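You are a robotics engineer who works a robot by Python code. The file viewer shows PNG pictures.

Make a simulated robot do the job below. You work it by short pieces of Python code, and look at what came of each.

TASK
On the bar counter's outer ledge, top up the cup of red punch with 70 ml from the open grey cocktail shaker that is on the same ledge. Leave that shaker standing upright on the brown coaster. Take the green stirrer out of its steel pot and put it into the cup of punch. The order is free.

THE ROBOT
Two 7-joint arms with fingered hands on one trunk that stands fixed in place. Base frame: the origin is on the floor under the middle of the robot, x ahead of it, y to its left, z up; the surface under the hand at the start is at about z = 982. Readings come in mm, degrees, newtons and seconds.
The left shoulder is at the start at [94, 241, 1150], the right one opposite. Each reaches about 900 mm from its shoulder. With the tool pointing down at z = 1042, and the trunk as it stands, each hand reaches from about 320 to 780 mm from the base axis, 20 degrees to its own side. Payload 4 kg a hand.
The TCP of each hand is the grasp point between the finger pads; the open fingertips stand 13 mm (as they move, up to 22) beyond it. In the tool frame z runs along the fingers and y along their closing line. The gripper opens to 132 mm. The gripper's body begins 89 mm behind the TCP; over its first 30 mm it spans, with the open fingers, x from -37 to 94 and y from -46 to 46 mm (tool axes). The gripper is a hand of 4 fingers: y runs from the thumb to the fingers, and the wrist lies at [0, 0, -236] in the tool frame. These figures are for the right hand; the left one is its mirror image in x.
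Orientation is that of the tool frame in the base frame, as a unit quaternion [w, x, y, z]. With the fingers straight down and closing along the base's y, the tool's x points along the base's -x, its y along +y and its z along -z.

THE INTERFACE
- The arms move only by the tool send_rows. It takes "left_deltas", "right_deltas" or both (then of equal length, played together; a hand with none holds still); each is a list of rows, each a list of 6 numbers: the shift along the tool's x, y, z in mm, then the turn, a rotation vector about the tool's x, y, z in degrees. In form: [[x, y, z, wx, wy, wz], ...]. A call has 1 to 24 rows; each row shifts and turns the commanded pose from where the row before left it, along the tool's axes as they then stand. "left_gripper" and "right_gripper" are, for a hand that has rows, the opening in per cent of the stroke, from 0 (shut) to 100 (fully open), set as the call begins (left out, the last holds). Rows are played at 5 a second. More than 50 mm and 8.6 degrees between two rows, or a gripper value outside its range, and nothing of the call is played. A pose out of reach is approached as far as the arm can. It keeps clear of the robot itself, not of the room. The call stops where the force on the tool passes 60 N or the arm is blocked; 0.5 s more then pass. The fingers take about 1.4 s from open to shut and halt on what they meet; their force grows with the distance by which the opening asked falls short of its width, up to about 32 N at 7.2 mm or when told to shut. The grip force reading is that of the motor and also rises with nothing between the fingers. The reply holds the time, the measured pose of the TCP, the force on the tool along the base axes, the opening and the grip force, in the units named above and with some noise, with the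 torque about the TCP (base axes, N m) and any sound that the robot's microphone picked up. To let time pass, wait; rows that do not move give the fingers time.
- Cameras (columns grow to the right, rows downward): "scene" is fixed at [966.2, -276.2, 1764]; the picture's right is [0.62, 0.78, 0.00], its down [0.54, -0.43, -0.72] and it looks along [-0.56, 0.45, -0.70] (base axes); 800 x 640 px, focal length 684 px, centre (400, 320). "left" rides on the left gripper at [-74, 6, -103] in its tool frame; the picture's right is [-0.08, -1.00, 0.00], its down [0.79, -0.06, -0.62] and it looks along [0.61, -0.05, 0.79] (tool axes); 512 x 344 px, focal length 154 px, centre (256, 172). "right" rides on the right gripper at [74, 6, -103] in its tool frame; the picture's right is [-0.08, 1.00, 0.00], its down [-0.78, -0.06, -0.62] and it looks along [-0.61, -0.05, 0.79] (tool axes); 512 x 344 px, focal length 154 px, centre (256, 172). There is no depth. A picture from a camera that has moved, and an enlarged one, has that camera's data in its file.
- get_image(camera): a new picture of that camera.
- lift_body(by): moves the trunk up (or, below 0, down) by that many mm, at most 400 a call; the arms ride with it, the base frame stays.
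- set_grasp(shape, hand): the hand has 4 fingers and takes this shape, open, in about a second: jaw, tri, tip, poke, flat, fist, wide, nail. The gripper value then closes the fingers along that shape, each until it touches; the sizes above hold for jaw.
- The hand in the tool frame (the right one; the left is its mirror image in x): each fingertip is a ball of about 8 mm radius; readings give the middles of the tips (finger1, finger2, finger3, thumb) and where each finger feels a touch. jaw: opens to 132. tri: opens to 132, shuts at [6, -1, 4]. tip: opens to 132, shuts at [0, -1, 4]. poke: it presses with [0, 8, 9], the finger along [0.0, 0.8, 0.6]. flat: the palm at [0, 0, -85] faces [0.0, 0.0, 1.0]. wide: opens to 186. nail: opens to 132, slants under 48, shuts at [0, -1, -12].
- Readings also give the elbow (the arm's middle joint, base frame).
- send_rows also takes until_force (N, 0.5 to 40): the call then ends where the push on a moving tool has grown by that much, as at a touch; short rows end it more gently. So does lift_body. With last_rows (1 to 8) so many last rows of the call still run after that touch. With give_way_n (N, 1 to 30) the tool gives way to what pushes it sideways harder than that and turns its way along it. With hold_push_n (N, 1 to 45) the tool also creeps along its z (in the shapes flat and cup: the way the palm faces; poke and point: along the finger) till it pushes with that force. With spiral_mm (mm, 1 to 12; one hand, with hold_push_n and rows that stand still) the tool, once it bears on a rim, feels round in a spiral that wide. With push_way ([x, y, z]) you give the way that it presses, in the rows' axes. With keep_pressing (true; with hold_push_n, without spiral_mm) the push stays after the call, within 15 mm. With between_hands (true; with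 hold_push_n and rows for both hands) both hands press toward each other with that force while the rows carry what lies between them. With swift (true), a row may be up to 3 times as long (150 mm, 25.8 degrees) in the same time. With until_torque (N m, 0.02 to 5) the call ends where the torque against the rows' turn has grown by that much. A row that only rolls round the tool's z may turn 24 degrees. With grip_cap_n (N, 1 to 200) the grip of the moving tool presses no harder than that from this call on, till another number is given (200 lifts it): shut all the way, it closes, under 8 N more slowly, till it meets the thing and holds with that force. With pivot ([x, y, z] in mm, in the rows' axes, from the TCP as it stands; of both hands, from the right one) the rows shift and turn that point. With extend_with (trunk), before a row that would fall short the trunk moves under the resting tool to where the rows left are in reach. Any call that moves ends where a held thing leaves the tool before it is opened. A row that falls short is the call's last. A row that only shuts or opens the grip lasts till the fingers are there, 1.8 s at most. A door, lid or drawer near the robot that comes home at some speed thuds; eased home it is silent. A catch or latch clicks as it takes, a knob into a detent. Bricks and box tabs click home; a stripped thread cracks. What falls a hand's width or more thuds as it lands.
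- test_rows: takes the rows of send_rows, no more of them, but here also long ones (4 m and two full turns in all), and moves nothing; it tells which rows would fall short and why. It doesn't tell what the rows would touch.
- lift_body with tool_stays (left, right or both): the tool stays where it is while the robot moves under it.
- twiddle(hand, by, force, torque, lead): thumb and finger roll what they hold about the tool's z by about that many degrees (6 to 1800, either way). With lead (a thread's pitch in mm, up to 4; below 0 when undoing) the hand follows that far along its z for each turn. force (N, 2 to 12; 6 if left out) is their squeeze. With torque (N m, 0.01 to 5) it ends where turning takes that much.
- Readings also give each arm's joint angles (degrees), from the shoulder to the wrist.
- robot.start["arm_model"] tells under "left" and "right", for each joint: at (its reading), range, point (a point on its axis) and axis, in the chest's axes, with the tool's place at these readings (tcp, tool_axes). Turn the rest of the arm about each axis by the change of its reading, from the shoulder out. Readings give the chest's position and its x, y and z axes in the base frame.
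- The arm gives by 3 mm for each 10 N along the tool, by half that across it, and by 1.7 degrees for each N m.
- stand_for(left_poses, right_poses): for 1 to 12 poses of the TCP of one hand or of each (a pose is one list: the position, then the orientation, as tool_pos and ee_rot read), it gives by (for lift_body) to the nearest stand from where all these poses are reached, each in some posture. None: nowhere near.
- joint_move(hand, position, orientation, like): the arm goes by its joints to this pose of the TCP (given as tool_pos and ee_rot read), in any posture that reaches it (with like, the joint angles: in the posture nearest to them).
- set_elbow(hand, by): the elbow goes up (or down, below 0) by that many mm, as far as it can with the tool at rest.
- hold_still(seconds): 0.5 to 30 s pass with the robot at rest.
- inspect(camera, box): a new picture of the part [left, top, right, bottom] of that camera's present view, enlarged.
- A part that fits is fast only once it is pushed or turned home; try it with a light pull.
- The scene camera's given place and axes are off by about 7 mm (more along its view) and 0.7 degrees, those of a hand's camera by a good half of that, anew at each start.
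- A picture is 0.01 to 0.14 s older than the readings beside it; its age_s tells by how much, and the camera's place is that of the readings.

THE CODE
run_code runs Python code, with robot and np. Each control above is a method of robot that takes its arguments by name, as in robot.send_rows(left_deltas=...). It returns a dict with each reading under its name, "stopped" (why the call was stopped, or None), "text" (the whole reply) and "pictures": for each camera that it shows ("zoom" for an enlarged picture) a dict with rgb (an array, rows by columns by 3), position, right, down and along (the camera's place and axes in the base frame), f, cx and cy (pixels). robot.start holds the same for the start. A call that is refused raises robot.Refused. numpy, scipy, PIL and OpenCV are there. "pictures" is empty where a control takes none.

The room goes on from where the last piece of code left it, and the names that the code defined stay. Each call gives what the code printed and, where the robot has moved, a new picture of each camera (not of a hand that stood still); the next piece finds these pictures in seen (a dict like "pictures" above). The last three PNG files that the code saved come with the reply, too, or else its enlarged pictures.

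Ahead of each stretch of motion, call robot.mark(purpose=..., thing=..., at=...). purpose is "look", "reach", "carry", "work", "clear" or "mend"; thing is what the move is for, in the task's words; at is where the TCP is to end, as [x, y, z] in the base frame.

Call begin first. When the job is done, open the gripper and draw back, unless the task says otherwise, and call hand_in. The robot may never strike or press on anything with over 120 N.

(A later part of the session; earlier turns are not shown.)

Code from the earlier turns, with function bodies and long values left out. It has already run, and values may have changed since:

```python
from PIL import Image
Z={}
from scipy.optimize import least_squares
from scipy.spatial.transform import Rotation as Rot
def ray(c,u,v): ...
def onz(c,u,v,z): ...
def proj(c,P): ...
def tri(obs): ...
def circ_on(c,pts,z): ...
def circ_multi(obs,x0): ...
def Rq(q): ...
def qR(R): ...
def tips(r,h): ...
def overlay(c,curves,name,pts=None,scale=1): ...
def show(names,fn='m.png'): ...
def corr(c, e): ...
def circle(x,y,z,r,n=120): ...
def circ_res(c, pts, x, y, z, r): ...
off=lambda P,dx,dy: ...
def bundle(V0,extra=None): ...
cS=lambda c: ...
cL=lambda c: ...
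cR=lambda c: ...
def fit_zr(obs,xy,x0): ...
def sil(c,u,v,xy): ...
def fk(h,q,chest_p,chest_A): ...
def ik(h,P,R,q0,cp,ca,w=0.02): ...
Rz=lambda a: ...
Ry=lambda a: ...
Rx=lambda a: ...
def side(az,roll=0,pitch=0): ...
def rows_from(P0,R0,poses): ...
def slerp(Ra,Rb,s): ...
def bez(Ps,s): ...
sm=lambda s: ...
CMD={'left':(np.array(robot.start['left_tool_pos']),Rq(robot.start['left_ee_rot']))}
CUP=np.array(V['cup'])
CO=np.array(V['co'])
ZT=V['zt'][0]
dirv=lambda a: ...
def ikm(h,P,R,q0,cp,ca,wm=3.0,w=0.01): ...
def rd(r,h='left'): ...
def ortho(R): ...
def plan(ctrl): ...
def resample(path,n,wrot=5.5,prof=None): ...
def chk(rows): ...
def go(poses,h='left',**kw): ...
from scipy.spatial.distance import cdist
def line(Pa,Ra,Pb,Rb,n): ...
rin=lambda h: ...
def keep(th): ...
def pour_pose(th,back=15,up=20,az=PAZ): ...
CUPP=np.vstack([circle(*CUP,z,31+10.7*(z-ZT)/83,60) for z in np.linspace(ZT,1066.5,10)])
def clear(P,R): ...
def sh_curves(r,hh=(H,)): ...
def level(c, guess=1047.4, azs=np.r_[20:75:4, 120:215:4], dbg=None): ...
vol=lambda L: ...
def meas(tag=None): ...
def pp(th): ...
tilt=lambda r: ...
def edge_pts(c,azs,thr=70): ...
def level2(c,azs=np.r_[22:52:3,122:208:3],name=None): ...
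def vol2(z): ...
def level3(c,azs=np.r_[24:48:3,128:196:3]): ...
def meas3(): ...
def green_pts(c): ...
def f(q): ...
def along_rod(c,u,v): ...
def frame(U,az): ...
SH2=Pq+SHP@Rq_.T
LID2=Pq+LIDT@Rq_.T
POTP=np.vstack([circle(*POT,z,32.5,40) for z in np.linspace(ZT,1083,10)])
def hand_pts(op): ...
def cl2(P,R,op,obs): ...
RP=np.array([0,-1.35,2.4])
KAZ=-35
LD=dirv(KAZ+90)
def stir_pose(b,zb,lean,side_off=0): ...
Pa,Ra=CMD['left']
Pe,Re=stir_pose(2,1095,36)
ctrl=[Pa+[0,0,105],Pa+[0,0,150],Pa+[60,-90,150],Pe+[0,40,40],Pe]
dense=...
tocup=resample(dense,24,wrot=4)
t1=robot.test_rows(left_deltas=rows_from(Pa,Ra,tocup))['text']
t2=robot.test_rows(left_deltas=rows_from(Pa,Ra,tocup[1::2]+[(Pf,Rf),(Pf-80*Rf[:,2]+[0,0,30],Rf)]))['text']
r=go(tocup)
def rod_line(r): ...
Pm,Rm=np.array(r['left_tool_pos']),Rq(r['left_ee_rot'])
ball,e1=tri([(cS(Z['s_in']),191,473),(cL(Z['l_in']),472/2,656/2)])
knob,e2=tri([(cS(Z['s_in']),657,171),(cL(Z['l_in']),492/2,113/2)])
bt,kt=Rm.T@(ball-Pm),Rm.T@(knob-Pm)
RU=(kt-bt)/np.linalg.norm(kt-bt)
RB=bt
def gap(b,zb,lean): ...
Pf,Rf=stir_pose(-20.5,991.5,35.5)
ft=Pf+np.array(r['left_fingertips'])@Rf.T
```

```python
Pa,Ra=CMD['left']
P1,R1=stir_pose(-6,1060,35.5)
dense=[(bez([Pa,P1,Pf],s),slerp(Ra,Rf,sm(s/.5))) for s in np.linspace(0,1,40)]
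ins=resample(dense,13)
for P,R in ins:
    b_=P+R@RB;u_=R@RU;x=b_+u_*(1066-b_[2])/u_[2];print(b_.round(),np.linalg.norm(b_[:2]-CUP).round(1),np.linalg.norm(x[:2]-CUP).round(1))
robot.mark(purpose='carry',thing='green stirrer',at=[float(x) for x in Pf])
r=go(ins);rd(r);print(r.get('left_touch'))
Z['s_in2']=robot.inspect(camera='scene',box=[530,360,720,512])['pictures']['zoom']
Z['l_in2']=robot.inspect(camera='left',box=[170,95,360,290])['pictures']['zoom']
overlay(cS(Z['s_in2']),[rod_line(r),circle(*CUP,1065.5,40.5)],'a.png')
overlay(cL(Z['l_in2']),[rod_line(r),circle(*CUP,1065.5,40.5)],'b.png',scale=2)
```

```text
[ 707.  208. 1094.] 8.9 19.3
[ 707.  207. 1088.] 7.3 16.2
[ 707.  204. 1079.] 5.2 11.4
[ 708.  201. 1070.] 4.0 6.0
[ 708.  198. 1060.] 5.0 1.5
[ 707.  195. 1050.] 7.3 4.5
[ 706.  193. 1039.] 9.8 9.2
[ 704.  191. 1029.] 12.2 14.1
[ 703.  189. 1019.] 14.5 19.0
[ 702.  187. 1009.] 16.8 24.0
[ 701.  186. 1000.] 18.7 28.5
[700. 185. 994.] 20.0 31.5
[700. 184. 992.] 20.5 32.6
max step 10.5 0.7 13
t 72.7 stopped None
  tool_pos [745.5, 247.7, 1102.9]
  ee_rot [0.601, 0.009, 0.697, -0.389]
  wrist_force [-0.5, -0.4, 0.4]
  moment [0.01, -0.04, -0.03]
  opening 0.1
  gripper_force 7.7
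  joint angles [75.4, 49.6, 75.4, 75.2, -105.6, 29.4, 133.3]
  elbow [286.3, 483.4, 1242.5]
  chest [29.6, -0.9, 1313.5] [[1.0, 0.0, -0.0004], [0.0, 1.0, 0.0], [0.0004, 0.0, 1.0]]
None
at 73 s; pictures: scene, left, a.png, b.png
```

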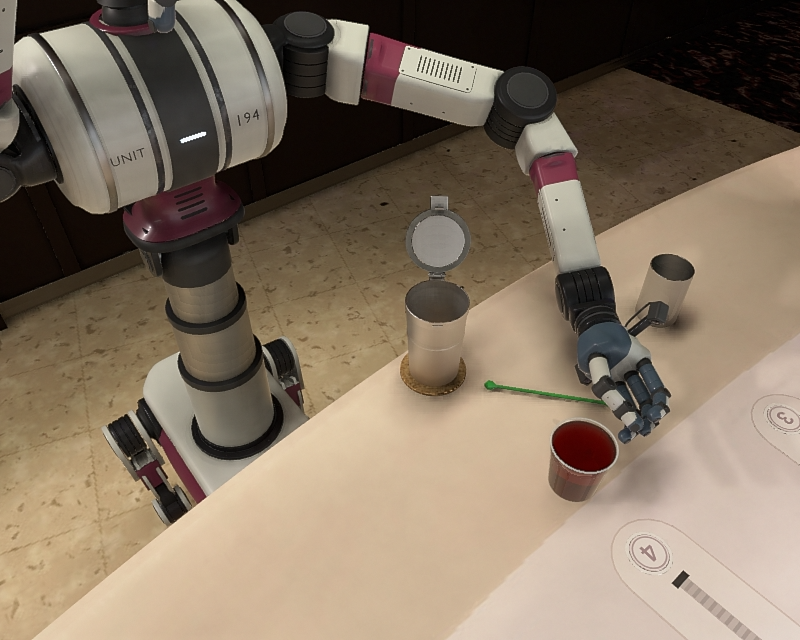

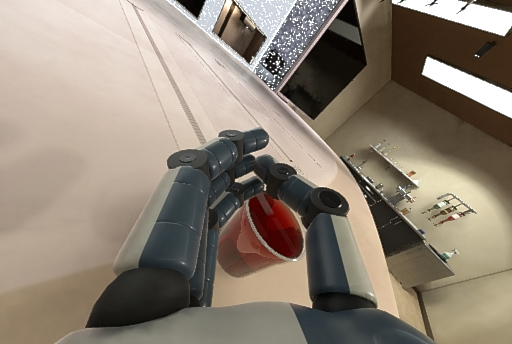

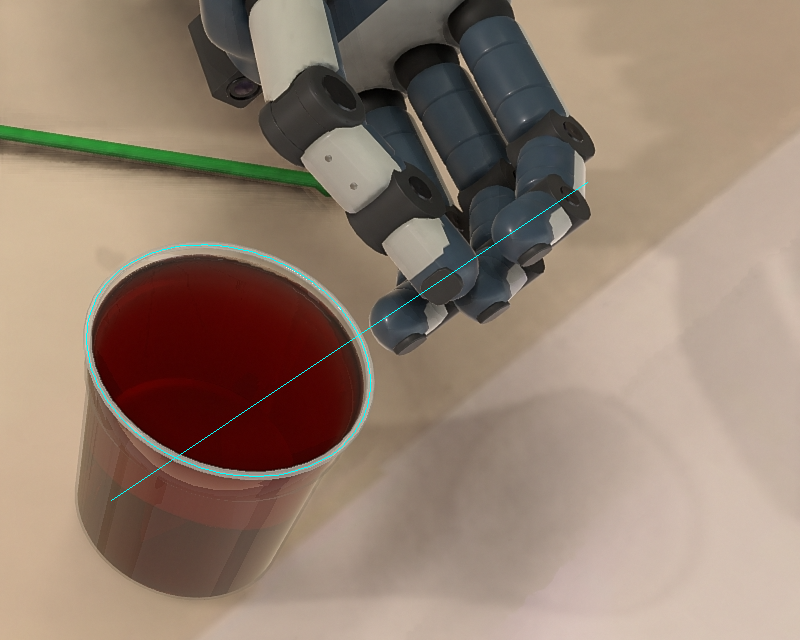

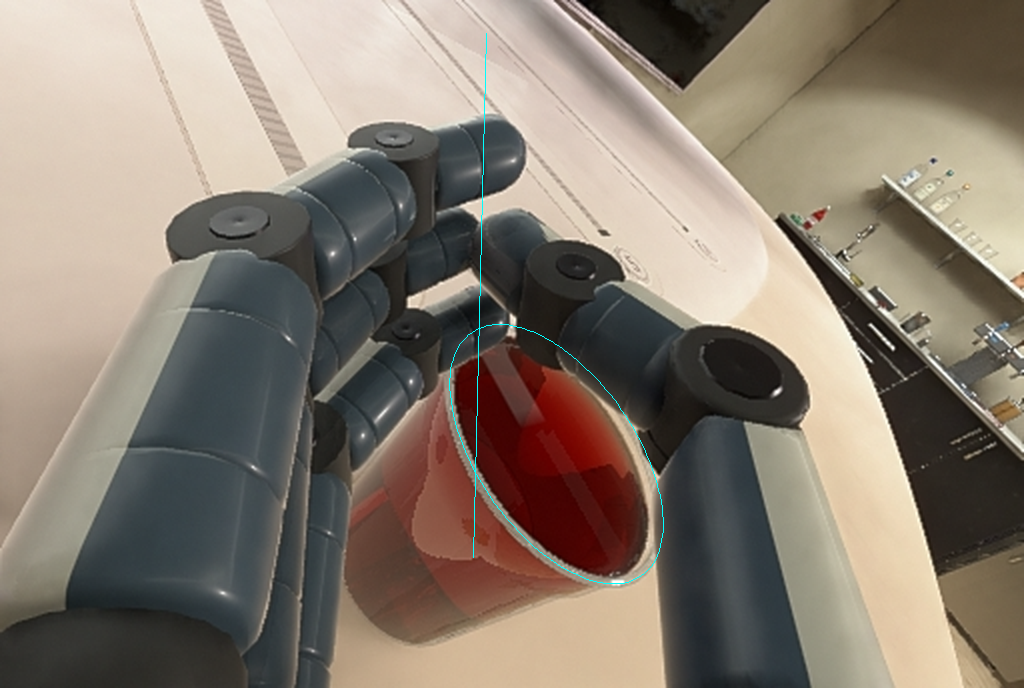

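```python
print(r['text'])
c,v=meas3();Image.fromarray(c['rgb']).save('a.png')
Z['fallen']=robot.inspect(camera='scene',box=[470,340,630,468])['pictures']['zoom']
Image.fromarray(Z['fallen']['rgb']).save('b.png')
Z['r_fallen']=robot.inspect(camera='right',box=[280,45,380,150])['pictures']['zoom']
Image.fromarray(Z['r_fallen']['rgb']).resize((1024,688),Image.LANCZOS).save('c.png')
```

```text
t: 72.7
left_tool_pos: [745.5, 247.7, 1102.9]
left_ee_rot: [0.601, 0.009, 0.697, -0.389]
left_wrist_force: [-0.5, -0.4, 0.4]
left_moment: [0.01, -0.04, -0.03]
left_opening: 0.1
left_gripper_force: 7.7
left_shape: jaw
left_fingertips: [[-23.2, 2.5, 4.4], [-0.7, 8.8, 5.5], [22.8, 0.3, 3.8], [0.0, -4.6, 2.2]]
left_joint angles: [75.4, 49.6, 75.4, 75.2, -105.6, 29.4, 133.3]
left_elbow: [286.3, 483.4, 1242.5]
right_tool_pos: [426.4, -18.6, 1560.5]
right_ee_rot: [0.033, 0.0, 0.999, 0.001]
right_wrist_force: [-0.2, -1.2, -0.2]
right_moment: [0.02, -0.03, 0.01]
right_opening: 131.8
right_gripper_force: 0.1
right_shape: jaw
right_fingertips: [[22.3, 73.4, 5.3], [-0.2, 73.3, 4.4], [-23.7, 74.3, 4.2], [0.3, -74.8, 3.4]]
right_joint angles: [160.8, -12.4, 27.1, 38.6, 0.0, -115.4, -60.4]
right_elbow: [184.7, -154.0, 1617.8]
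left joints allow a turn about the tool's z of: [340.0, -40.0]
trunk travel left (down, up): [-324.0, 27.0]
chest position: [29.6, -0.9, 1313.5]
chest axes: [[1.0, 0.0, -0.0004], [0.0, 1.0, 0.0], [0.0004, 0.0, 1.0]]
z 1061.83 ml 71.4
at 73 s; pictures: a.png, b.png, c.png
```

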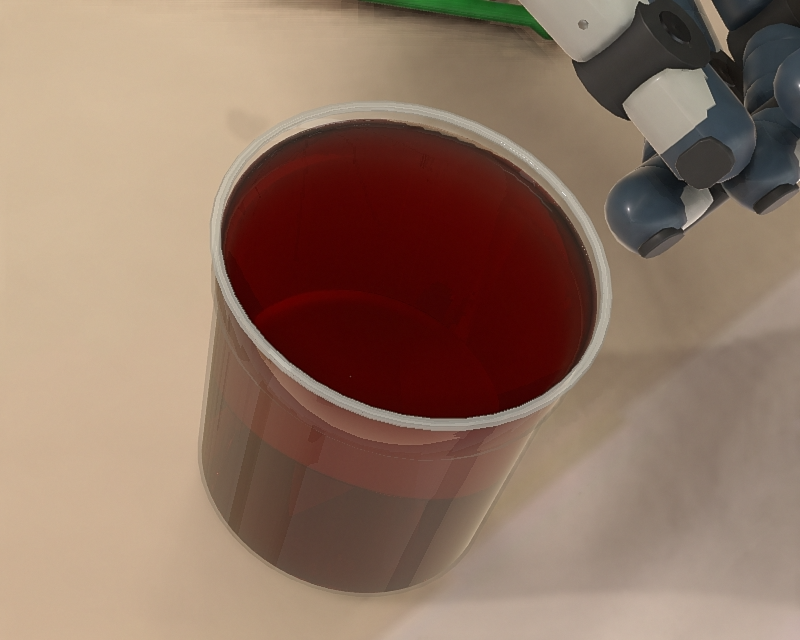

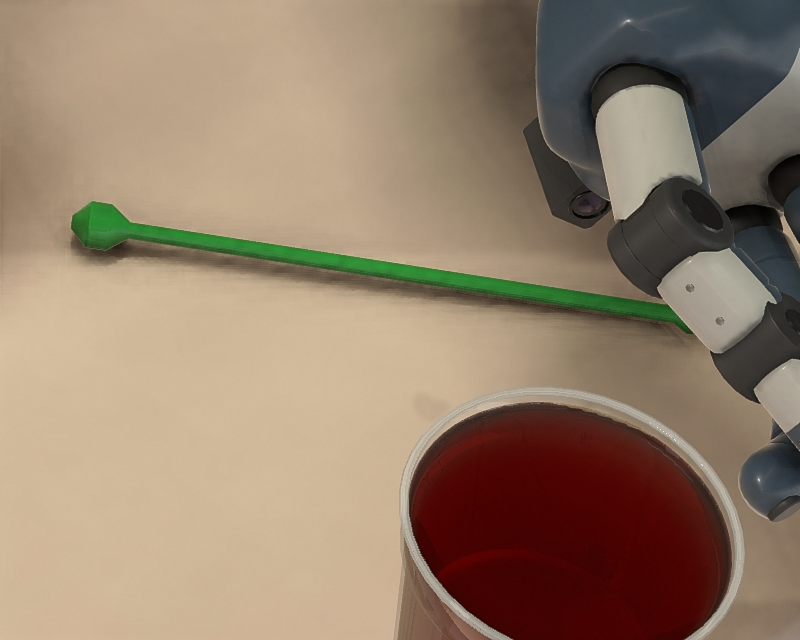

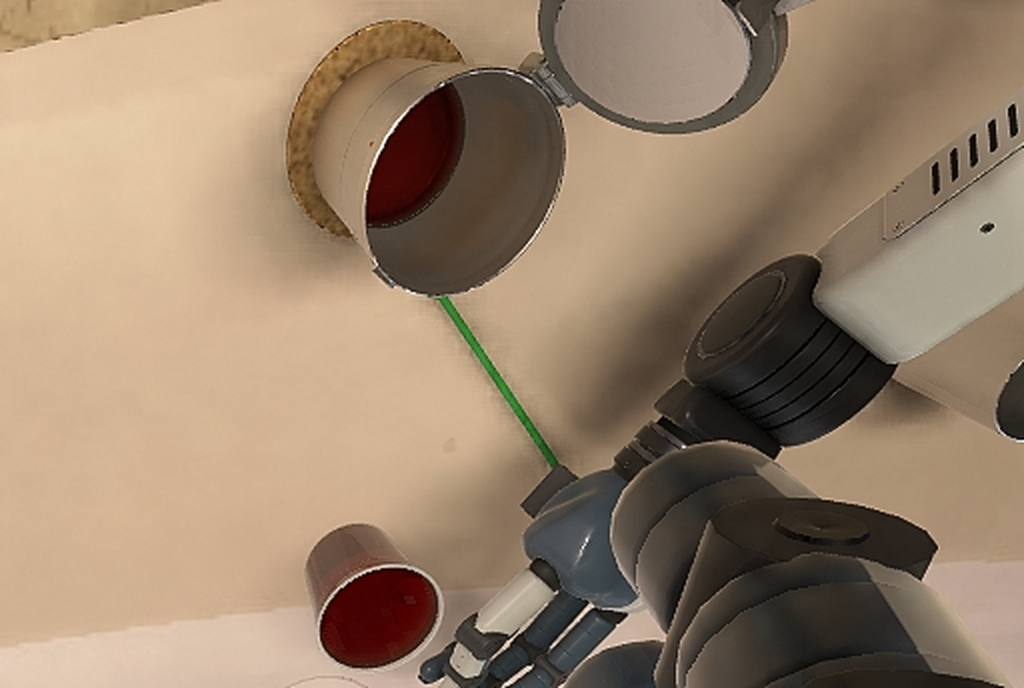

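```python
cf=cS(Z['fallen'])
KN=onz(cf,98,226,ZT+8.2);RE=onz(cf,665,312.5,ZT+5.6);D=(KN-RE)/np.linalg.norm(KN-RE);BL=KN-172.7*D
print(KN,RE,BL,'az to knob',np.degrees(np.arctan2(D[1],D[0])))
print('in right cam',proj(cR(Z['r_fallen']),np.array([KN,(KN+BL)/2,BL]))*2)
print('shaker level',least_squares(lambda q:circ_res(cR(Z['r_fallen']),np.array([(447,87),(463,115),(461,160),(436,200),(400,223),(372,227)])/2,*q[:2],q[2],37.15-0.057*(46-(q[2]-987.9)))
   .tolist()+circ_res(cR(Z['r_fallen']),np.array([(366,225),(385,150),(440,88),(500,68),(548,90),(566,150),(545,225),(490,283),(435,295),(385,275)])/2,*q[:2],987.9+138.5,43.5).tolist(),[452,181,1018]).x-[0,0,987.9])
KA=np.degrees(np.arctan2(D[1],D[0]))
GP=BL+130*D;print('grasp',GP,np.linalg.norm(GP[:2]-CO))
def down(azx):
    x=dirv(azx);z=np.array([0,0,-1.]);return np.stack([x,np.cross(z,x),z],1)
CP=np.array(r['chest position']);CA=r['chest axes'];qn=np.array(r['left_joint angles'])
for azx in (KA,KA+180):
    print('azx',azx,cl2(GP+[0,0,5],down(azx),30,[SH2,LID2,POTP,CUPP]))
    for q0 in ([110,30,0,90,0,-60,60],[110,30,0,90,160,60,-120],[110,30,0,90,-160,60,120],[110,30,0,90,0,-60,-100],[90,50,70,80,-150,40,130]):
        q,e=ikm('left',GP,down(azx),np.array(q0,float),CP,CA,wm=1);print(q.round(),round(e,1),fk('left',q,CP,CA)[2][3].round())
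```

```text
[529.92051947 223.75463627 991.55064464] [652.14105828 331.75420422 988.95064464] [659.31808825 338.09615087 988.79796754] az to knob -138.5347374642902
in right cam [[434.71070757 288.67252802]
 [505.30437371 391.56678112]
 [567.31936837 481.9571363 ]]
shaker level [454.00921058 181.35247644  25.63879006]
grasp [561.91401215 252.0255261  990.87004642] 130.62498984654405
azx -138.5347374642902 ([48, 72, 169, 45], 983)
[122.  -4.  -6.  87.  13. -35. 121.] 0.0 [ 357.  220. 1468.]
[119.  19.  21.  87. 137.  42. -20.] 0.0 [ 350.  342. 1447.]
[120.  17.  18.  87. -39. -41. 157.] 0.0 [ 351.  332. 1452.]
[  98.   41.   63.   94.  -90.  -68. -172.] 24.1 [ 326.  444. 1340.]
[114.  28.  34.  87. -60. -50. 169.] 0.0 [ 344.  386. 1417.]
azx 41.4652625357098 ([1, 46, 198, 46], 983)
[118.  21.  24.  87. -48. -44. -17.] 0.0 [ 349.  354. 1441.]
[  98.   41.   63.   94.   90.   68. -172.] 24.2 [ 326.  444. 1340.]
[ 120.  -12.  -16.   87. -147.   39.  107.] 0.0 [ 356.  177. 1458.]
[122.   1.  -1.  87.  -0. -35. -50.] 0.0 [ 356.  248. 1470.]
[ 121.  -10.  -13.   87. -152.   38.  110.] 0.0 [ 356.  188. 1462.]
at 73 s; pictures: none, as the robot has not moved
```

```python
Pm,Rm=np.array(r['left_tool_pos']),Rq(r['left_ee_rot'])
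for a,b in [((225,60),(550/2,490/2)),((212,98),(532/2,514/2)),((189,19),(560/2,465/2))]:
    X,e=tri([(cS(Z['s_in2']),*a),(cR(Z['r_fallen']),*b)]);print((Rm.T@(X-Pm)).round(),e)
Z['hand']=robot.inspect(camera='scene',box=[530,260,730,460])['pictures']['zoom']
def box_curves(P,R,lo,hi):
    import itertools
    C=np.array(list(itertools.product(*zip(lo,hi))),float);W=P+C@R.T
    return [W[[i,j]] for i in range(8) for j in range(i) if bin(i^j).count('1')==1]
overlay(cS(Z['hand']),box_curves(Pm,Rm,(-94,-14,-125),(-62,26,-89))+box_curves(Pm,Rm,(35,-20,-150),(60,20,-120)),'a.png')
```

```text
[  48.    0. -121.] [0.7, 0.7]
[  48.   -7. -104.] [3.6, 3.6]
[  49.  -10. -135.] [1.2, 1.2]
at 73 s; pictures: a.png
```

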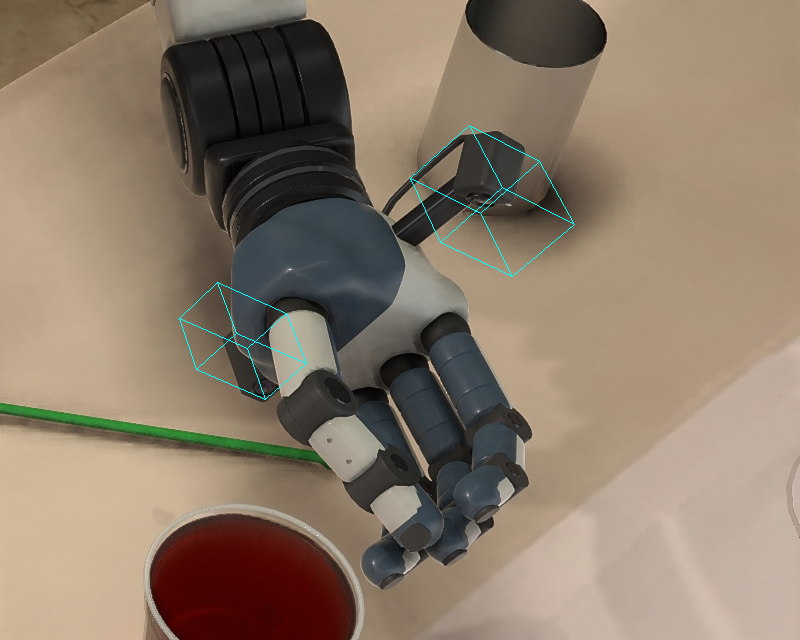

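```python
import itertools
def grid(xs,ys,zs): return np.array(list(itertools.product(xs,ys,zs)),float)
NAIL=np.vstack([grid((-10,10),(-18,0,18),(-3,-20)),grid((-12,12),(-40,40),(-20,-45)),grid((-14,14),(-55,50),(-50,-80)),
  grid((-33,33),(50,),(-70,-45)),grid((-33,33),(75,),(-45,-15)),grid((-33,33),(93,111),(-20,13)),
  grid((-40,0,38),(-50,0,48),(-85,-110,-138,-165)),grid((-102,-68),(-10,22),(-98,-132)),grid((-55,),(0,),(-130,-150)),grid((56,),(-13,13),(-103,-138)),
  np.array([(52*np.cos(t),52*np.sin(t),z) for t in np.linspace(0,6.28,12) for z in(-190,-215,-236,-275)])])
def cl3(P,R,X=NAIL):
    W=P+X@R.T;return [round(float(cdist(W,o).min())) for o in (SH2,LID2,POTP,CUPP)],round(float(W[:,2].min()-ZT))
Rp=down(KA);print('pick',cl3(GP+[0,0,-12],Rp))
def ins_pose(lam,phi,lean=35.5,b=-20.5,zb=991.5,rb=np.array([-130,-1,-12.]),ru=np.array([1,0,0.])):
    Uc=np.sin(np.radians(lean))*dirv(lam)+np.array([0,0,np.cos(np.radians(lean))])
    z0=np.cos(np.radians(lean))*dirv(lam)-np.array([0,0,np.sin(np.radians(lean))])
    F=Rot.from_rotvec(Uc*np.radians(phi)).as_matrix()@np.stack([Uc,np.cross(z0,Uc),z0],1)
    z=np.array([0,0,1.]);z=z-(z@ru)*ru;z/=np.linalg.norm(z);Ft=np.stack([ru,np.cross(z,ru),z],1)
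    R=F@Ft.T
    return np.array([*CUP,zb])+b*dirv(lam)-R@rb,R
qp=np.array([122,-4,-6,87,13,-35,121.])
for lam in (-140,-120,-100,-80,-60,-40):
  for phi in (0,25,50,75):
    P,R=ins_pose(lam,phi);q,e=ikm('left',P,R,qp,CP,CA,wm=1,w=0.02)
    print(lam,phi,P.round(),R[:,2].round(2),'rot',round(np.degrees(Rot.from_matrix(Rp.T@R).magnitude())),cl3(P,R),q.round(),round(e,1))
```

```text
pick ([29, 74, 171, 54], -17)
-140 0 [ 661.  160. 1090.] [-0.62 -0.52 -0.58] rot 55 ([79, 145, 251, 23], 73) [  91.    5.    9.   11.   27. -108.  134.] 71.4
-140 25 [ 665.  157. 1091.] [-0.29 -0.8  -0.53] rot 59 ([57, 144, 207, 23], 46) [  87.   11.   18.   11.   34. -100.  137.] 24.5
-140 50 [ 670.  155. 1092.] [ 0.09 -0.92 -0.37] rot 72 ([60, 156, 120, 23], 28) [ 99.  22.  23.  48.  43. -73. 121.] 0.0
-140 75 [ 674.  155. 1095.] [ 0.46 -0.88 -0.15] rot 90 ([79, 121, 100, 23], 21) [100.  36.  34.  75.  62. -49.  93.] 0.0
-120 0 [ 678.  145. 1090.] [-0.41 -0.71 -0.58] rot 57 ([71, 157, 256, 23], 73) [  89.    8.   15.   11.   31. -100.  149.] 47.2
-120 25 [ 683.  143. 1091.] [-0.   -0.85 -0.53] rot 66 ([73, 164, 177, 23], 46) [ 97.  14.  17.  33.  39. -80. 140.] 0.1
-120 50 [ 688.  143. 1092.] [ 0.4  -0.84 -0.37] rot 80 ([94, 132, 138, 23], 28) [107.  30.  28.  73.  53. -43. 113.] 0.0
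-120 75 [ 692.  145. 1095.] [ 0.73 -0.67 -0.15] rot 99 ([38, 48, 165, 24], 21) [110.  24.  17.  91. 113. -52.  62.] 0.0
-100 0 [ 699.  137. 1090.] [-0.14 -0.8  -0.58] rot 66 ([94, 183, 222, 23], 73) [ 88.   9.  17.  11.  36. -91. 161.] 20.2
-100 25 [ 705.  137. 1091.] [ 0.29 -0.8  -0.53] rot 76 ([106, 173, 175, 23], 46) [108.  19.  17.  60.  48. -52. 138.] 0.0
-100 50 [ 709.  139. 1092.] [ 0.66 -0.65 -0.37] rot 92 ([64, 67, 185, 23], 28) [115.  21.  17.  87. 103. -35.  82.] 0.0
-100 75 [ 713.  142. 1095.] [ 0.91 -0.38 -0.15] rot 110 ([3, 32, 248, 23], 21) [114.   5.   6.  97. 155. -63.  55.] 0.0
-80 0 [ 722.  137. 1090.] [ 0.14 -0.8  -0.58] rot 78 ([114, 209, 198, 23], 73) [ 98.  12.  13.  33.  43. -71. 163.] 0.1
-80 25 [ 727.  138. 1091.] [ 0.54 -0.65 -0.53] rot 90 ([105, 119, 200, 23], 46) [112.  24.  25.  75.  59. -25. 132.] 0.0
-80 50 [ 731.  142. 1092.] [ 0.85 -0.38 -0.37] rot 105 ([24, 46, 252, 23], 28) [ 91.  41.  66.  93.   2.  26. 160.] 0.0
-80 75 [ 733.  146. 1095.] [ 0.99 -0.04 -0.15] rot 123 ([3, 45, 300, 23], 21) [ 86.  31.  64.  95. -11.  62. 172.] 0.0
-60 0 [ 743.  144. 1090.] [ 0.41 -0.71 -0.58] rot 93 ([143, 179, 198, 23], 73) [109.  14.  12.  58.  54. -45. 161.] 0.0
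-60 25 [ 747.  147. 1091.] [ 0.73 -0.43 -0.53] rot 105 ([75, 87, 246, 23], 46) [119.   2.   1.  83. 123. -30. 107.] 0.1
-60 50 [ 750.  152. 1092.] [ 0.93 -0.07 -0.37] rot 120 ([16, 66, 297, 23], 28) [ 97.  30.  57.  91.  10.  49. 172.] 0.0
-60 75 [ 751.  156. 1095.] [ 0.94  0.3  -0.15] rot 137 ([18, 107, 333, 24], 21) [ 86.  19.  64.  83.   4.  79. 172.] 0.0
-40 0 [ 761.  159. 1090.] [ 0.62 -0.52 -0.58] rot 109 ([119, 132, 222, 23], 73) [114.  17.  18.  71.  68. -21. 154.] 0.0
-40 25 [ 763.  163. 1091.] [ 0.84 -0.15 -0.53] rot 121 ([60, 93, 281, 23], 46) [104.  29.  50.  85.  29.  32. 171.] 0.0
-40 50 [ 765.  168. 1092.] [ 0.89  0.25 -0.37] rot 135 ([38, 118, 323, 23], 28) [ 93.  21.  61.  82.  22.  67. 172.] 0.0
-40 75 [ 764.  172. 1095.] [ 0.78  0.6  -0.15] rot 151 ([101, 192, 350, 23], 21) [ 85.   6.  63.  62.  18.  89. 172.] 0.0
at 73 s; pictures: none, as the robot has not moved
```

```python
Pa,Ra=CMD['left'];Ph=GP+[0,0,75]
print('turn',np.degrees(Rot.from_matrix(Ra.T@Rp).magnitude()))
dense=[(bez([Pa,Pa+[-15,25,55],Ph+[30,25,85],Ph],s),slerp(Ra,Rp,sm((s-.05)/.9))) for s in np.linspace(0,1,60)]
tohover=resample(dense,20,wrot=4)
JAWC=np.vstack([grid((-31,0,31),(-8,18),(13,-5)),grid((-31,31),(45,),(-25,-50)),grid((-13,13),(-20,),(13,)),grid((-13,13),(-50,),(-25,-60)),NAIL[(NAIL[:,2]<-84)]])
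q=qn.copy()
for P,R in tohover:
    q,e=ikm('left',P,R,q,CP,CA,wm=1,w=0.1);print(P.round(),cl3(P,R,JAWC),q.round(),round(e,1))
chk(rows_from(Pa,Ra,tohover))
Pi,Ri=ins_pose(-125,48)
print(robot.test_rows(left_deltas=rows_from(Pa,Ra,tohover+[(GP+[0,0,-12],Rp),(GP+[0,0,120],Rp),(Pi+[15,20,110],Ri),(Pi,Ri)]))['text'])
```

```text
turn 99.28126552357233
[ 745.  251. 1107.] ([119, 133, 80, 17], 61) [  76.   50.   75.   75. -106.   30.  134.] 0.0
[ 739.  255. 1117.] ([117, 129, 80, 23], 72) [  77.   52.   75.   78. -105.   28.  133.] 0.0
[ 730.  259. 1125.] ([110, 116, 91, 27], 86) [  78.   55.   77.   83. -101.   22.  129.] 0.1
[ 720.  262. 1131.] ([102, 101, 113, 31], 99) [ 80.  58.  78.  89. -88.  14. 119.] 0.5
[ 709.  265. 1135.] ([100, 91, 136, 34], 106) [ 95.  58.  61.  94. -62.  13. 103.] 1.0
[ 698.  266. 1137.] ([104, 80, 157, 39], 112) [112.  54.  42.  98. -44.  15.  96.] 0.5
[ 688.  268. 1138.] ([99, 79, 177, 44], 117) [123.  48.  29. 101. -32.  14.  96.] 0.2
[ 677.  268. 1138.] ([99, 83, 192, 50], 119) [130.  41.  20. 103. -24.  12.  99.] 0.1
[ 667.  269. 1138.] ([99, 87, 199, 58], 119) [135.  34.  14. 103. -17.   7. 103.] 0.1
[ 657.  269. 1137.] ([99, 96, 203, 62], 120) [138.  28.  10. 103. -13.   2. 107.] 0.1
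[ 646.  269. 1135.] ([99, 102, 206, 68], 120) [140.  22.   7. 101.  -9.  -5. 111.] 0.1
[ 636.  269. 1132.] ([99, 103, 205, 71], 119) [140.  17.   5.  99.  -7. -12. 115.] 0.1
[ 625.  268. 1128.] ([99, 107, 204, 73], 118) [140.  13.   3.  97.  -5. -20. 118.] 0.1
[ 613.  267. 1123.] ([98, 107, 203, 72], 116) [139.  10.   2.  94.  -4. -27. 122.] 0.1
[ 602.  266. 1116.] ([94, 103, 203, 73], 113) [137.   7.   1.  91.  -3. -35. 125.] 0.1
[ 590.  263. 1106.] ([83, 96, 204, 77], 107) [135.   4.   0.  88.  -2. -41. 128.] 0.0
[ 578.  260. 1095.] ([72, 88, 206, 77], 97) [133.   3.  -0.  87.  -2. -45. 130.] 0.0
[ 569.  256. 1080.] ([63, 79, 206, 73], 84) [132.   2.  -0.  88.  -1. -45. 131.] 0.0
[ 563.  253. 1070.] ([52, 74, 203, 72], 73) [132.   2.  -0.  89.  -1. -43. 131.] 0.0
[ 562.  252. 1066.] ([48, 73, 202, 72], 70) [131.   2.  -0.  89.  -1. -42. 131.] 0.0
max step 17.5 7.1 20
every row is in reach
left fingertips at the last pose, as now bent (base frame): [[689.0, 153.0, 1071.0], [676.0, 140.0, 1087.0], [676.0, 131.0, 1110.0], [687.0, 144.0, 1094.0]]
at 73 s; pictures: scene
```

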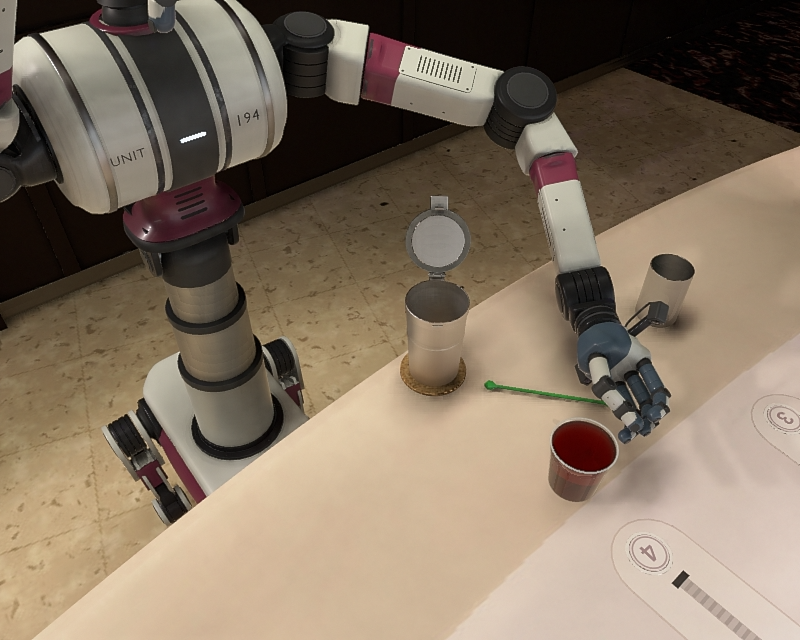

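```python
robot.mark(purpose='mend',thing='green stirrer',at=[float(x) for x in GP])
r=go(tohover,left_gripper=40);rd(r)
if not r['stopped'] and np.linalg.norm(np.array(r['left_tool_pos'])-Ph)<5:
    r=robot.set_grasp(shape='nail',hand='left');print(r['text'])
```

```text
max step 17.5 7.1 20
t 77.2 stopped None
  tool_pos [561.3, 252.7, 1064.7]
  ee_rot [0.001, -0.355, 0.935, 0.001]
  wrist_force [0.4, -1.0, 0.6]
  moment [0.0, -0.01, -0.01]
  opening 51.9
  gripper_force 0.1
  joint angles [131.0, -7.2, -9.6, 89.8, 17.4, -43.2, 117.9]
  elbow [329.8, 202.2, 1513.8]
  chest [29.0, 0.7, 1311.7] [[1.0, 0.0, -0.0005], [0.0, 1.0, 0.0], [0.0005, 0.0, 1.0]]
t: 78.1
left_tool_pos: [561.6, 252.9, 1065.0]
left_ee_rot: [0.002, -0.355, 0.935, 0.002]
left_wrist_force: [0.6, -0.4, -0.8]
left_moment: [-0.02, 0.03, 0.03]
left_opening: 131.3
left_gripper_force: 0.0
left_shape: nail
left_fingertips: [[-22.9, 98.5, -8.0], [0.3, 73.4, 5.6], [23.2, 97.8, -9.3], [-0.1, -72.0, 4.8]]
left_joint angles: [131.0, -7.2, -9.6, 89.7, 17.3, -43.2, 117.8]
left_elbow: [328.1, 204.9, 1513.7]
right_tool_pos: [426.6, -18.6, 1560.5]
right_ee_rot: [0.033, 0.0, 0.999, 0.001]
right_wrist_force: [0.3, 0.2, -0.3]
right_moment: [-0.01, 0.01, -0.03]
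right_opening: 131.8
right_gripper_force: 0.0
right_shape: jaw
right_fingertips: [[22.3, 73.4, 5.3], [-0.2, 73.3, 4.4], [-23.7, 74.3, 4.2], [0.3, -74.8, 3.4]]
right_joint angles: [160.6, -12.5, 27.1, 38.0, 0.0, -115.7, -60.4]
right_elbow: [184.2, -152.0, 1615.7]
trunk travel left (down, up): [-324.0, 27.0]
chest position: [29.0, 0.7, 1311.7]
chest axes: [[1.0, 0.0, -0.0006], [0.0, 1.0, 0.0], [0.0006, 0.0, 1.0]]
at 78 s; pictures: scene, left
```

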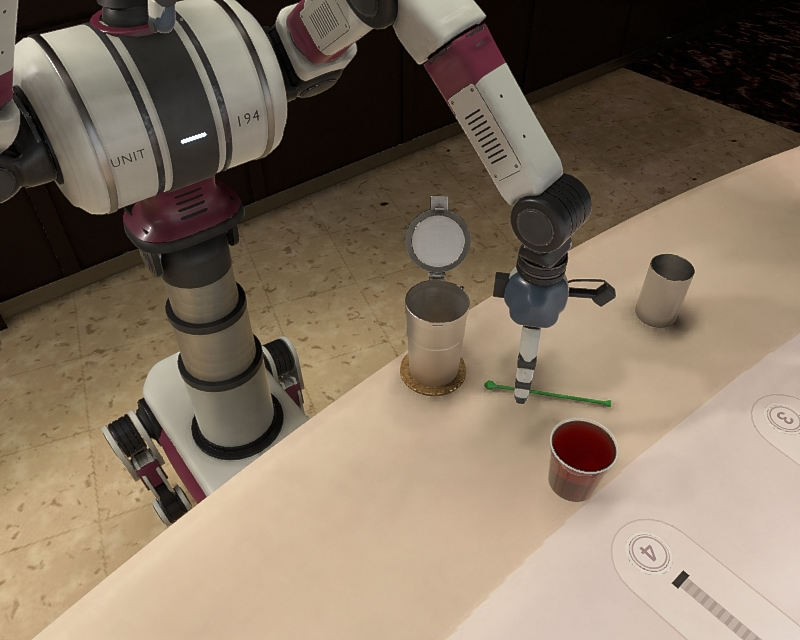

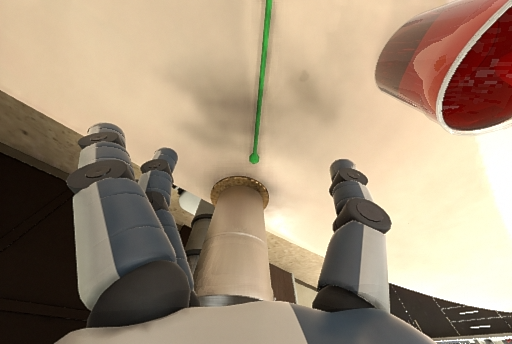

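```python
print(proj(cL(seen['left']),np.array([KN,GP,BL+100*D])))
robot.mark(purpose='mend',thing='green stirrer',at=[float(x) for x in GP+[0,0,-12]])
Pl=GP+[0,0,20]
r=go(line(*CMD['left'],Pl,Rp,8),left_gripper=13);rd(r);print(r['left_fingertips'])
Z['n1']=robot.inspect(camera='left',box=[190,110,330,230])['pictures']['zoom']
Z['n2']=robot.inspect(camera='scene',box=[470,330,590,426])['pictures']['zoom']
overlay(cL(Z['n1']),[np.array([KN,BL+70*D])],'a.png',[(p,8) for p in tips(r,'left')],scale=2)
overlay(cS(Z['n2']),[np.array([KN,BL])],'b.png',[(p,8) for p in tips(r,'left')])
```

```text
[[254.20078708 159.45217301]
 [256.80104484 128.89992309]
 [259.11534285 101.70761444]]
max step 10.1 0.0 8
t 80.2 stopped None
  tool_pos [562.3, 252.8, 1010.8]
  ee_rot [0.002, -0.355, 0.935, 0.002]
  wrist_force [0.1, -1.4, -0.4]
  moment [0.03, 0.03, -0.01]
  opening 25.4
  gripper_force 0.1
  joint angles [124.3, -5.9, -8.3, 88.5, 16.7, -37.4, 118.3]
  elbow [348.9, 210.0, 1481.0]
  chest [30.2, 0.0, 1312.9] [[1.0, 0.0, -0.0005], [0.0, 1.0, 0.0], [0.0005, 0.0, 1.0]]
[[-23.0, 101.3, -12.1], [0.4, 16.8, -11.8], [23.3, 103.0, -11.8], [0.4, -26.3, -12.0]]
at 80 s; pictures: scene, left, a.png, b.png
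```

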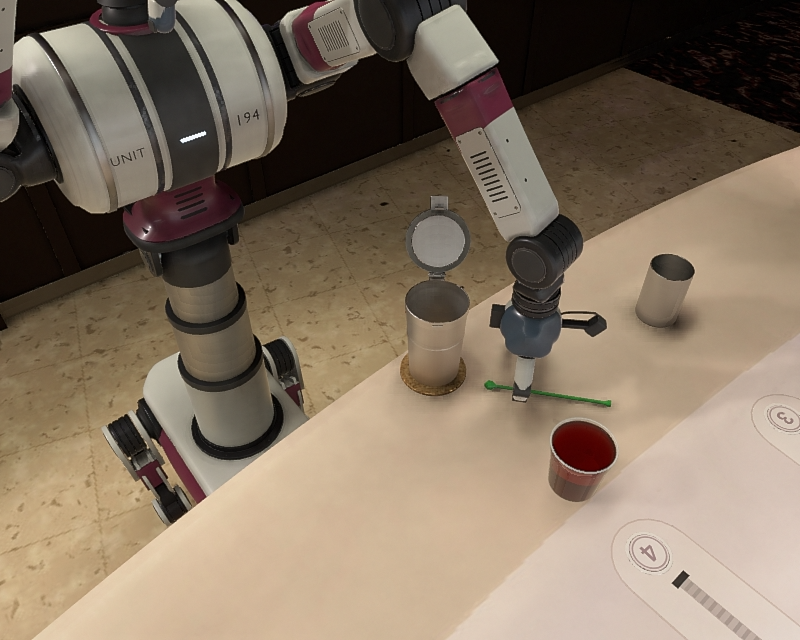

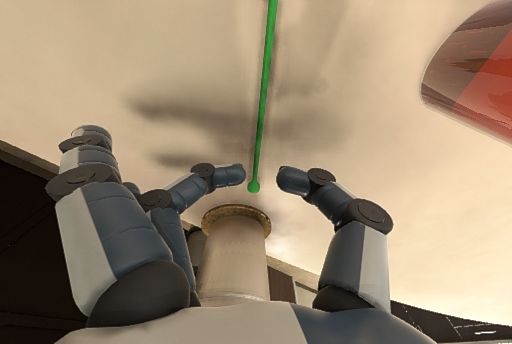

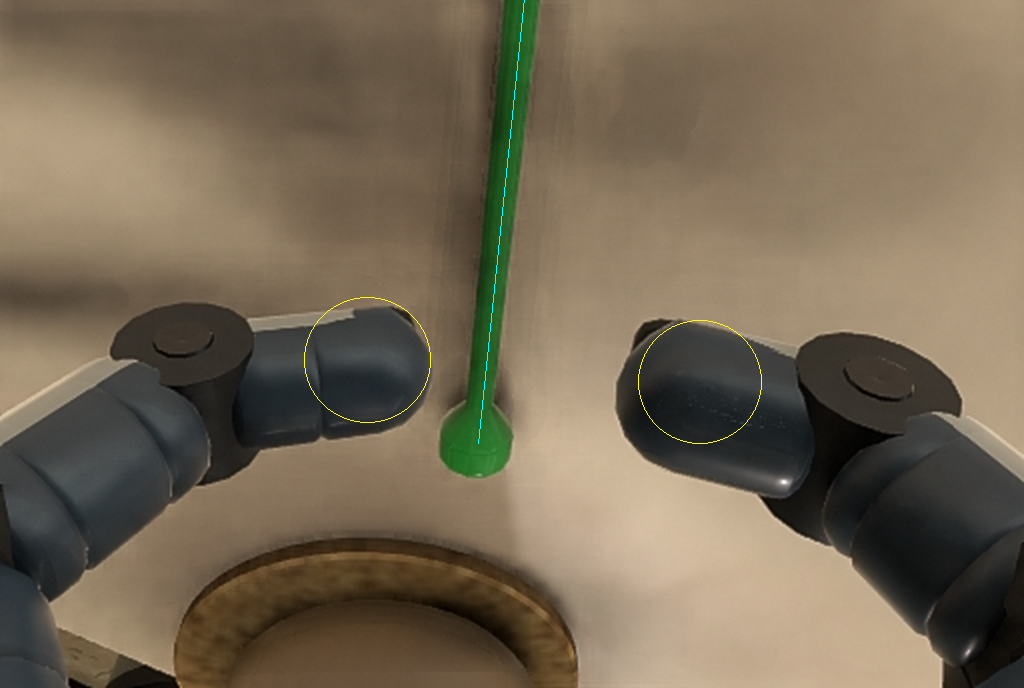

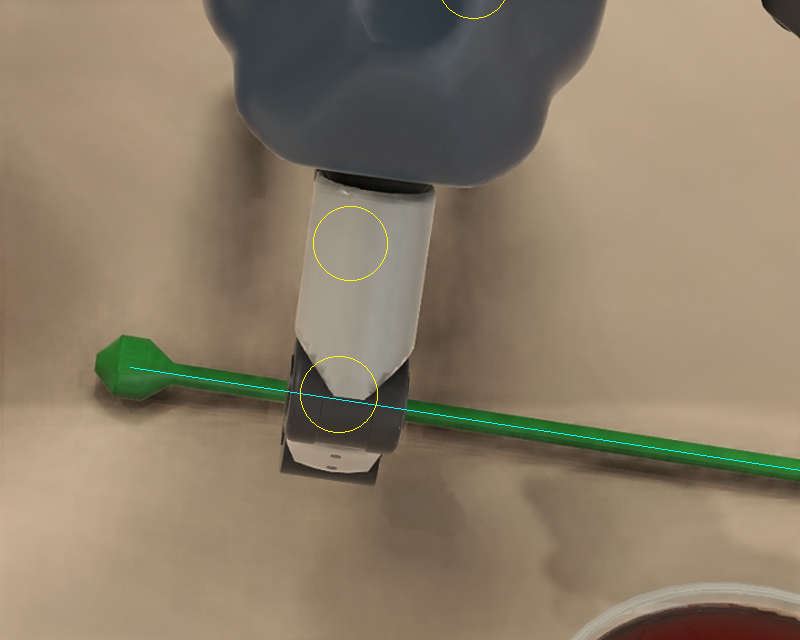

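```python
Pd=np.array([*(GP[:2]+1.2*Rp[:2,1]),984.5])
robot.mark(purpose='mend',thing='green stirrer',at=[float(Pd[0]),float(Pd[1]),980.0])
r=go(line(*CMD['left'],Pd,Rp,5));rd(r)
r=robot.send_rows(left_deltas=[[0,0,0,0,0,0]]*6,hold_push_n=3);print(r['text'])
Z['n3']=robot.inspect(camera='left',box=[205,135,315,215])['pictures']['zoom']
overlay(cL(Z['n3']),[np.array([KN,BL+70*D])],'a.png',[(p,8) for p in tips(r,'left')],scale=2)
print('tip heights',tips(r,'left')[:,2]-ZT,'rod in tool',Rq(r['left_ee_rot']).T@(GP-r['left_tool_pos']))
```

```text
max step 7.8 0.0 5
t 81.7 stopped None
  tool_pos [561.0, 253.6, 985.7]
  ee_rot [0.001, -0.355, 0.935, 0.001]
  wrist_force [-0.1, 0.2, -0.2]
  moment [0.03, 0.0, 0.0]
  opening 17.0
  gripper_force 0.1
  joint angles [121.1, -5.6, -8.2, 87.6, 17.1, -35.0, 117.9]
  elbow [358.0, 213.0, 1465.9]
  chest [30.2, 0.0, 1312.9] [[1.0, 0.0, -0.0005], [0.0, 1.0, 0.0], [0.0005, 0.0, 1.0]]
t: 83.1
left_tool_pos: [562.0, 252.8, 979.0]
left_ee_rot: [0.001, -0.355, 0.935, 0.001]
left_wrist_force: [-0.3, -0.6, 0.9]
left_mean force: [0.14, -0.1, 0.22]
left_moment: [0.03, -0.02, 0.01]
left_opening: 17.0
left_gripper_force: 0.0
left_shape: nail
left_fingertips: [[-22.7, 103.0, -12.1], [0.1, 15.9, -10.8], [23.3, 103.0, -11.8], [0.2, -17.8, -11.8]]
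left_joint angles: [120.3, -5.5, -8.1, 87.3, 17.2, -34.5, 117.9]
left_elbow: [360.8, 210.4, 1460.4]
right_tool_pos: [426.5, -18.6, 1560.5]
right_ee_rot: [0.033, 0.0, 0.999, 0.001]
right_wrist_force: [-0.9, -0.4, 0.7]
right_mean force: [0.33, 0.06, -0.13]
right_moment: [0.03, 0.0, -0.03]
right_opening: 131.8
right_gripper_force: 0.0
right_shape: jaw
right_fingertips: [[22.3, 73.4, 5.3], [-0.2, 73.3, 4.4], [-23.7, 74.3, 4.2], [0.3, -74.8, 3.4]]
right_joint angles: [160.9, -12.4, 27.1, 38.8, 0.0, -115.2, -60.4]
right_elbow: [185.2, -154.4, 1617.6]
left joints allow a turn about the tool's z of: [340.0, -70.0]
trunk travel left (down, up): [-324.0, 27.0]
chest position: [30.2, 0.0, 1312.9]
chest axes: [[1.0, 0.0, -0.0005], [0.0, 1.0, 0.0], [0.0005, 0.0, 1.0]]
tip heights [7.92730811 6.46749359 7.50865921 7.4281495 ] rod in tool [  0.54770631  -0.50848078 -11.87209632]
at 83 s; pictures: scene, left, a.png
```

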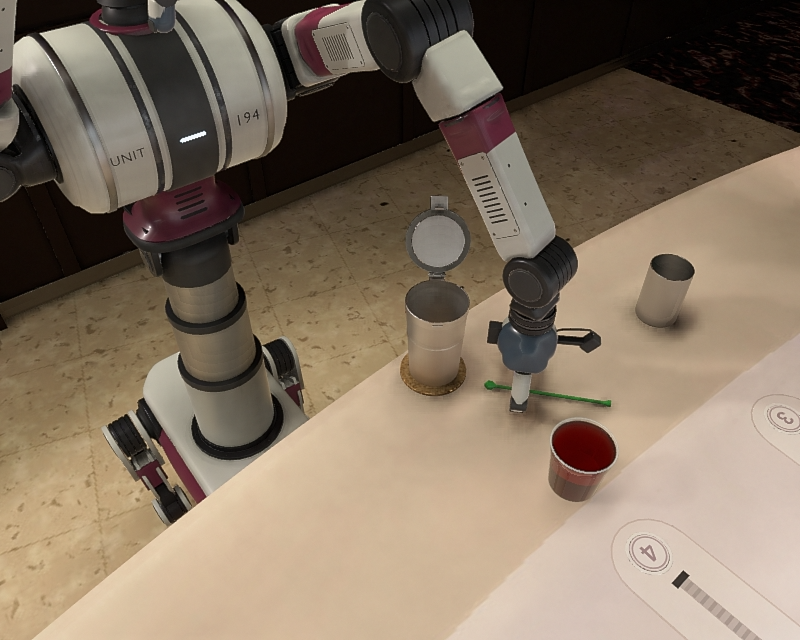

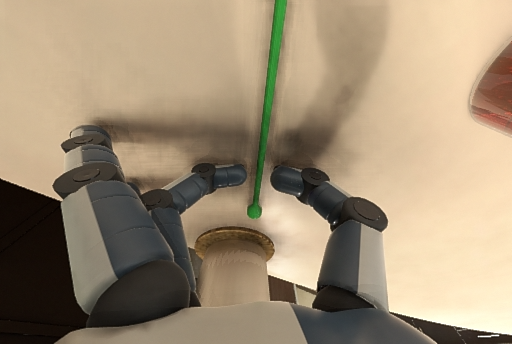

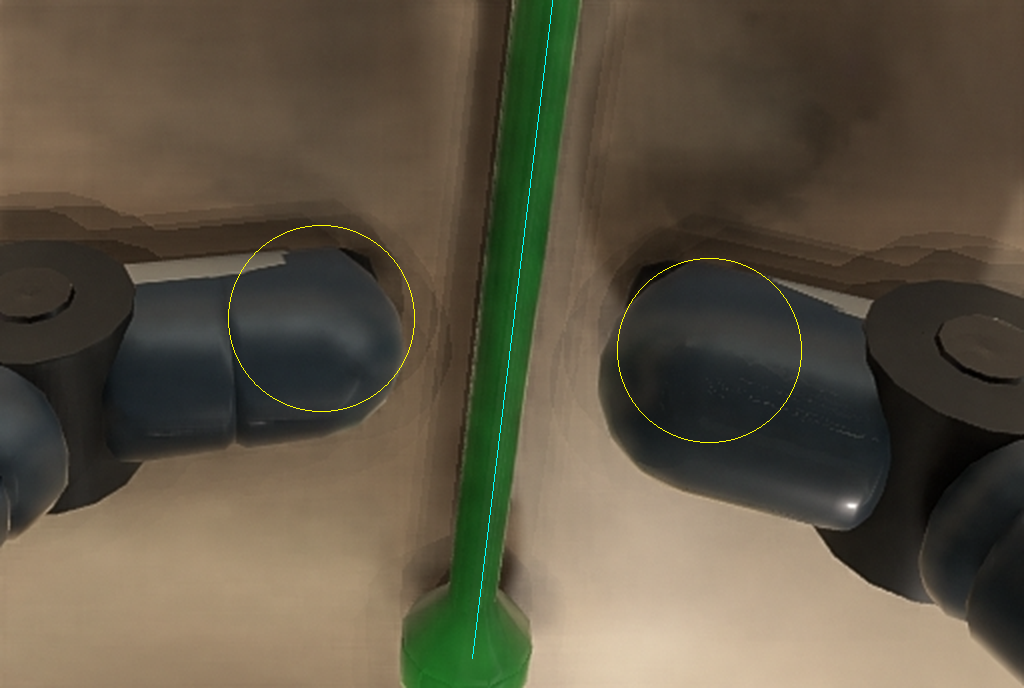

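```python
CMD['left']=(np.array(r['left_tool_pos']),Rp)
LAM,PHI=-125,48
rb0=Rp.T@(BL-CMD['left'][0]);ru0=Rp.T@D;print(rb0,ru0)
def plan_carry(rb,ru):
    Pa,Ra=CMD['left'];Pe,Re=ins_pose(LAM,PHI,b=0,zb=1090,rb=rb,ru=ru)
    ctrl=[Pa+[0,0,40],Pa+[0,0,150],Pa+[50,-40,230],Pe+[-10,10,25],Pe]
    dense=[(Pa+[0,0,z],Ra) for z in np.linspace(0,36,6)]+[(bez(ctrl,s),slerp(Ra,Re,sm((s-.1)/.85))) for s in np.linspace(0,1,60)]
    return resample(dense,20,wrot=4)
car=plan_carry(rb0,ru0)
for P,R in car:
    rod=np.array([P+R@(rb0+ru0*s_) for s_ in np.linspace(0,182,47)])
    print(P.round(),'ball',rod[0].round(),'rod-sh',cdist(rod,SH2).min().round(),'rod-cup',cdist(rod,CUPP).min().round(),cl3(P,R))
chk(rows_from(*CMD['left'],car))
Pi,Ri=ins_pose(LAM,PHI,rb=rb0,ru=ru0);print(Pi,cl3(Pi,Ri))
print(robot.test_rows(left_deltas=rows_from(*CMD['left'],car+[(Pi,Ri),(Pi-60*Ri[:,2]+[0,0,20],Ri)]))['text'])
```

```text
[-129.40621966   -0.52341947   -9.79796754] [ 9.99872965e-01 -8.04147092e-17 -1.59390684e-02]
[562. 253. 983.] ball [659. 338. 993.] rod-sh 41.0 rod-cup 104.0 ([29, 74, 171, 54], -13)
[562. 253. 996.] ball [ 659.  338. 1006.] rod-sh 41.0 rod-cup 103.0 ([29, 72, 171, 56], -1)
[ 562.  253. 1015.] ball [ 659.  338. 1025.] rod-sh 40.0 rod-cup 100.0 ([29, 73, 171, 63], 19)
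[ 563.  252. 1041.] ball [ 660.  337. 1050.] rod-sh 39.0 rod-cup 96.0 ([32, 74, 171, 67], 44)
[ 566.  249. 1069.] ball [ 663.  335. 1079.] rod-sh 39.0 rod-cup 92.0 ([52, 77, 173, 75], 73)
[ 572.  244. 1097.] ball [ 667.  332. 1103.] rod-sh 41.0 rod-cup 93.0 ([56, 75, 178, 82], 96)
[ 579.  237. 1119.] ball [ 671.  329. 1119.] rod-sh 47.0 rod-cup 97.0 ([56, 69, 187, 93], 111)
[ 586.  230. 1137.] ball [ 674.  325. 1129.] rod-sh 60.0 rod-cup 100.0 ([50, 62, 200, 100], 121)
[ 594.  222. 1151.] ball [ 677.  320. 1134.] rod-sh 77.0 rod-cup 101.0 ([40, 60, 211, 106], 127)
[ 602.  214. 1164.] ball [ 680.  314. 1136.] rod-sh 94.0 rod-cup 100.0 ([31, 63, 223, 113], 131)
[ 609.  205. 1174.] ball [ 682.  306. 1136.] rod-sh 111.0 rod-cup 96.0 ([24, 70, 231, 119], 133)
[ 617.  197. 1182.] ball [ 684.  296. 1134.] rod-sh 126.0 rod-cup 89.0 ([24, 79, 230, 124], 135)
[ 625.  187. 1189.] ball [ 687.  285. 1131.] rod-sh 140.0 rod-cup 79.0 ([29, 92, 229, 126], 136)
[ 633.  178. 1195.] ball [ 689.  272. 1126.] rod-sh 151.0 rod-cup 68.0 ([39, 106, 225, 120], 137)
[ 641.  168. 1199.] ball [ 692.  257. 1120.] rod-sh 161.0 rod-cup 57.0 ([52, 122, 224, 115], 138)
[ 649.  157. 1201.] ball [ 696.  241. 1114.] rod-sh 169.0 rod-cup 47.0 ([62, 136, 226, 112], 138)
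[ 657.  147. 1201.] ball [ 700.  225. 1107.] rod-sh 175.0 rod-cup 43.0 ([66, 149, 231, 111], 138)
[ 664.  138. 1199.] ball [ 705.  212. 1100.] rod-sh 181.0 rod-cup 45.0 ([74, 160, 220, 98], 136)
[ 670.  131. 1194.] ball [ 710.  203. 1093.] rod-sh 185.0 rod-cup 47.0 ([81, 159, 215, 86], 131)
[ 672.  129. 1190.] ball [ 712.  201. 1090.] rod-sh 186.0 rod-cup 48.0 ([83, 159, 214, 82], 127)
max step 29.0 6.8 20
[ 683.40846147  145.88408958 1091.87707092] ([81, 149, 134, 22], 29)
every row is in reach
left fingertips at the last pose, as now bent (base frame): [[576.0, 209.0, 1078.0], [647.0, 205.0, 1133.0], [561.0, 185.0, 1115.0], [677.0, 210.0, 1148.0]]
at 83 s; pictures: scene
```

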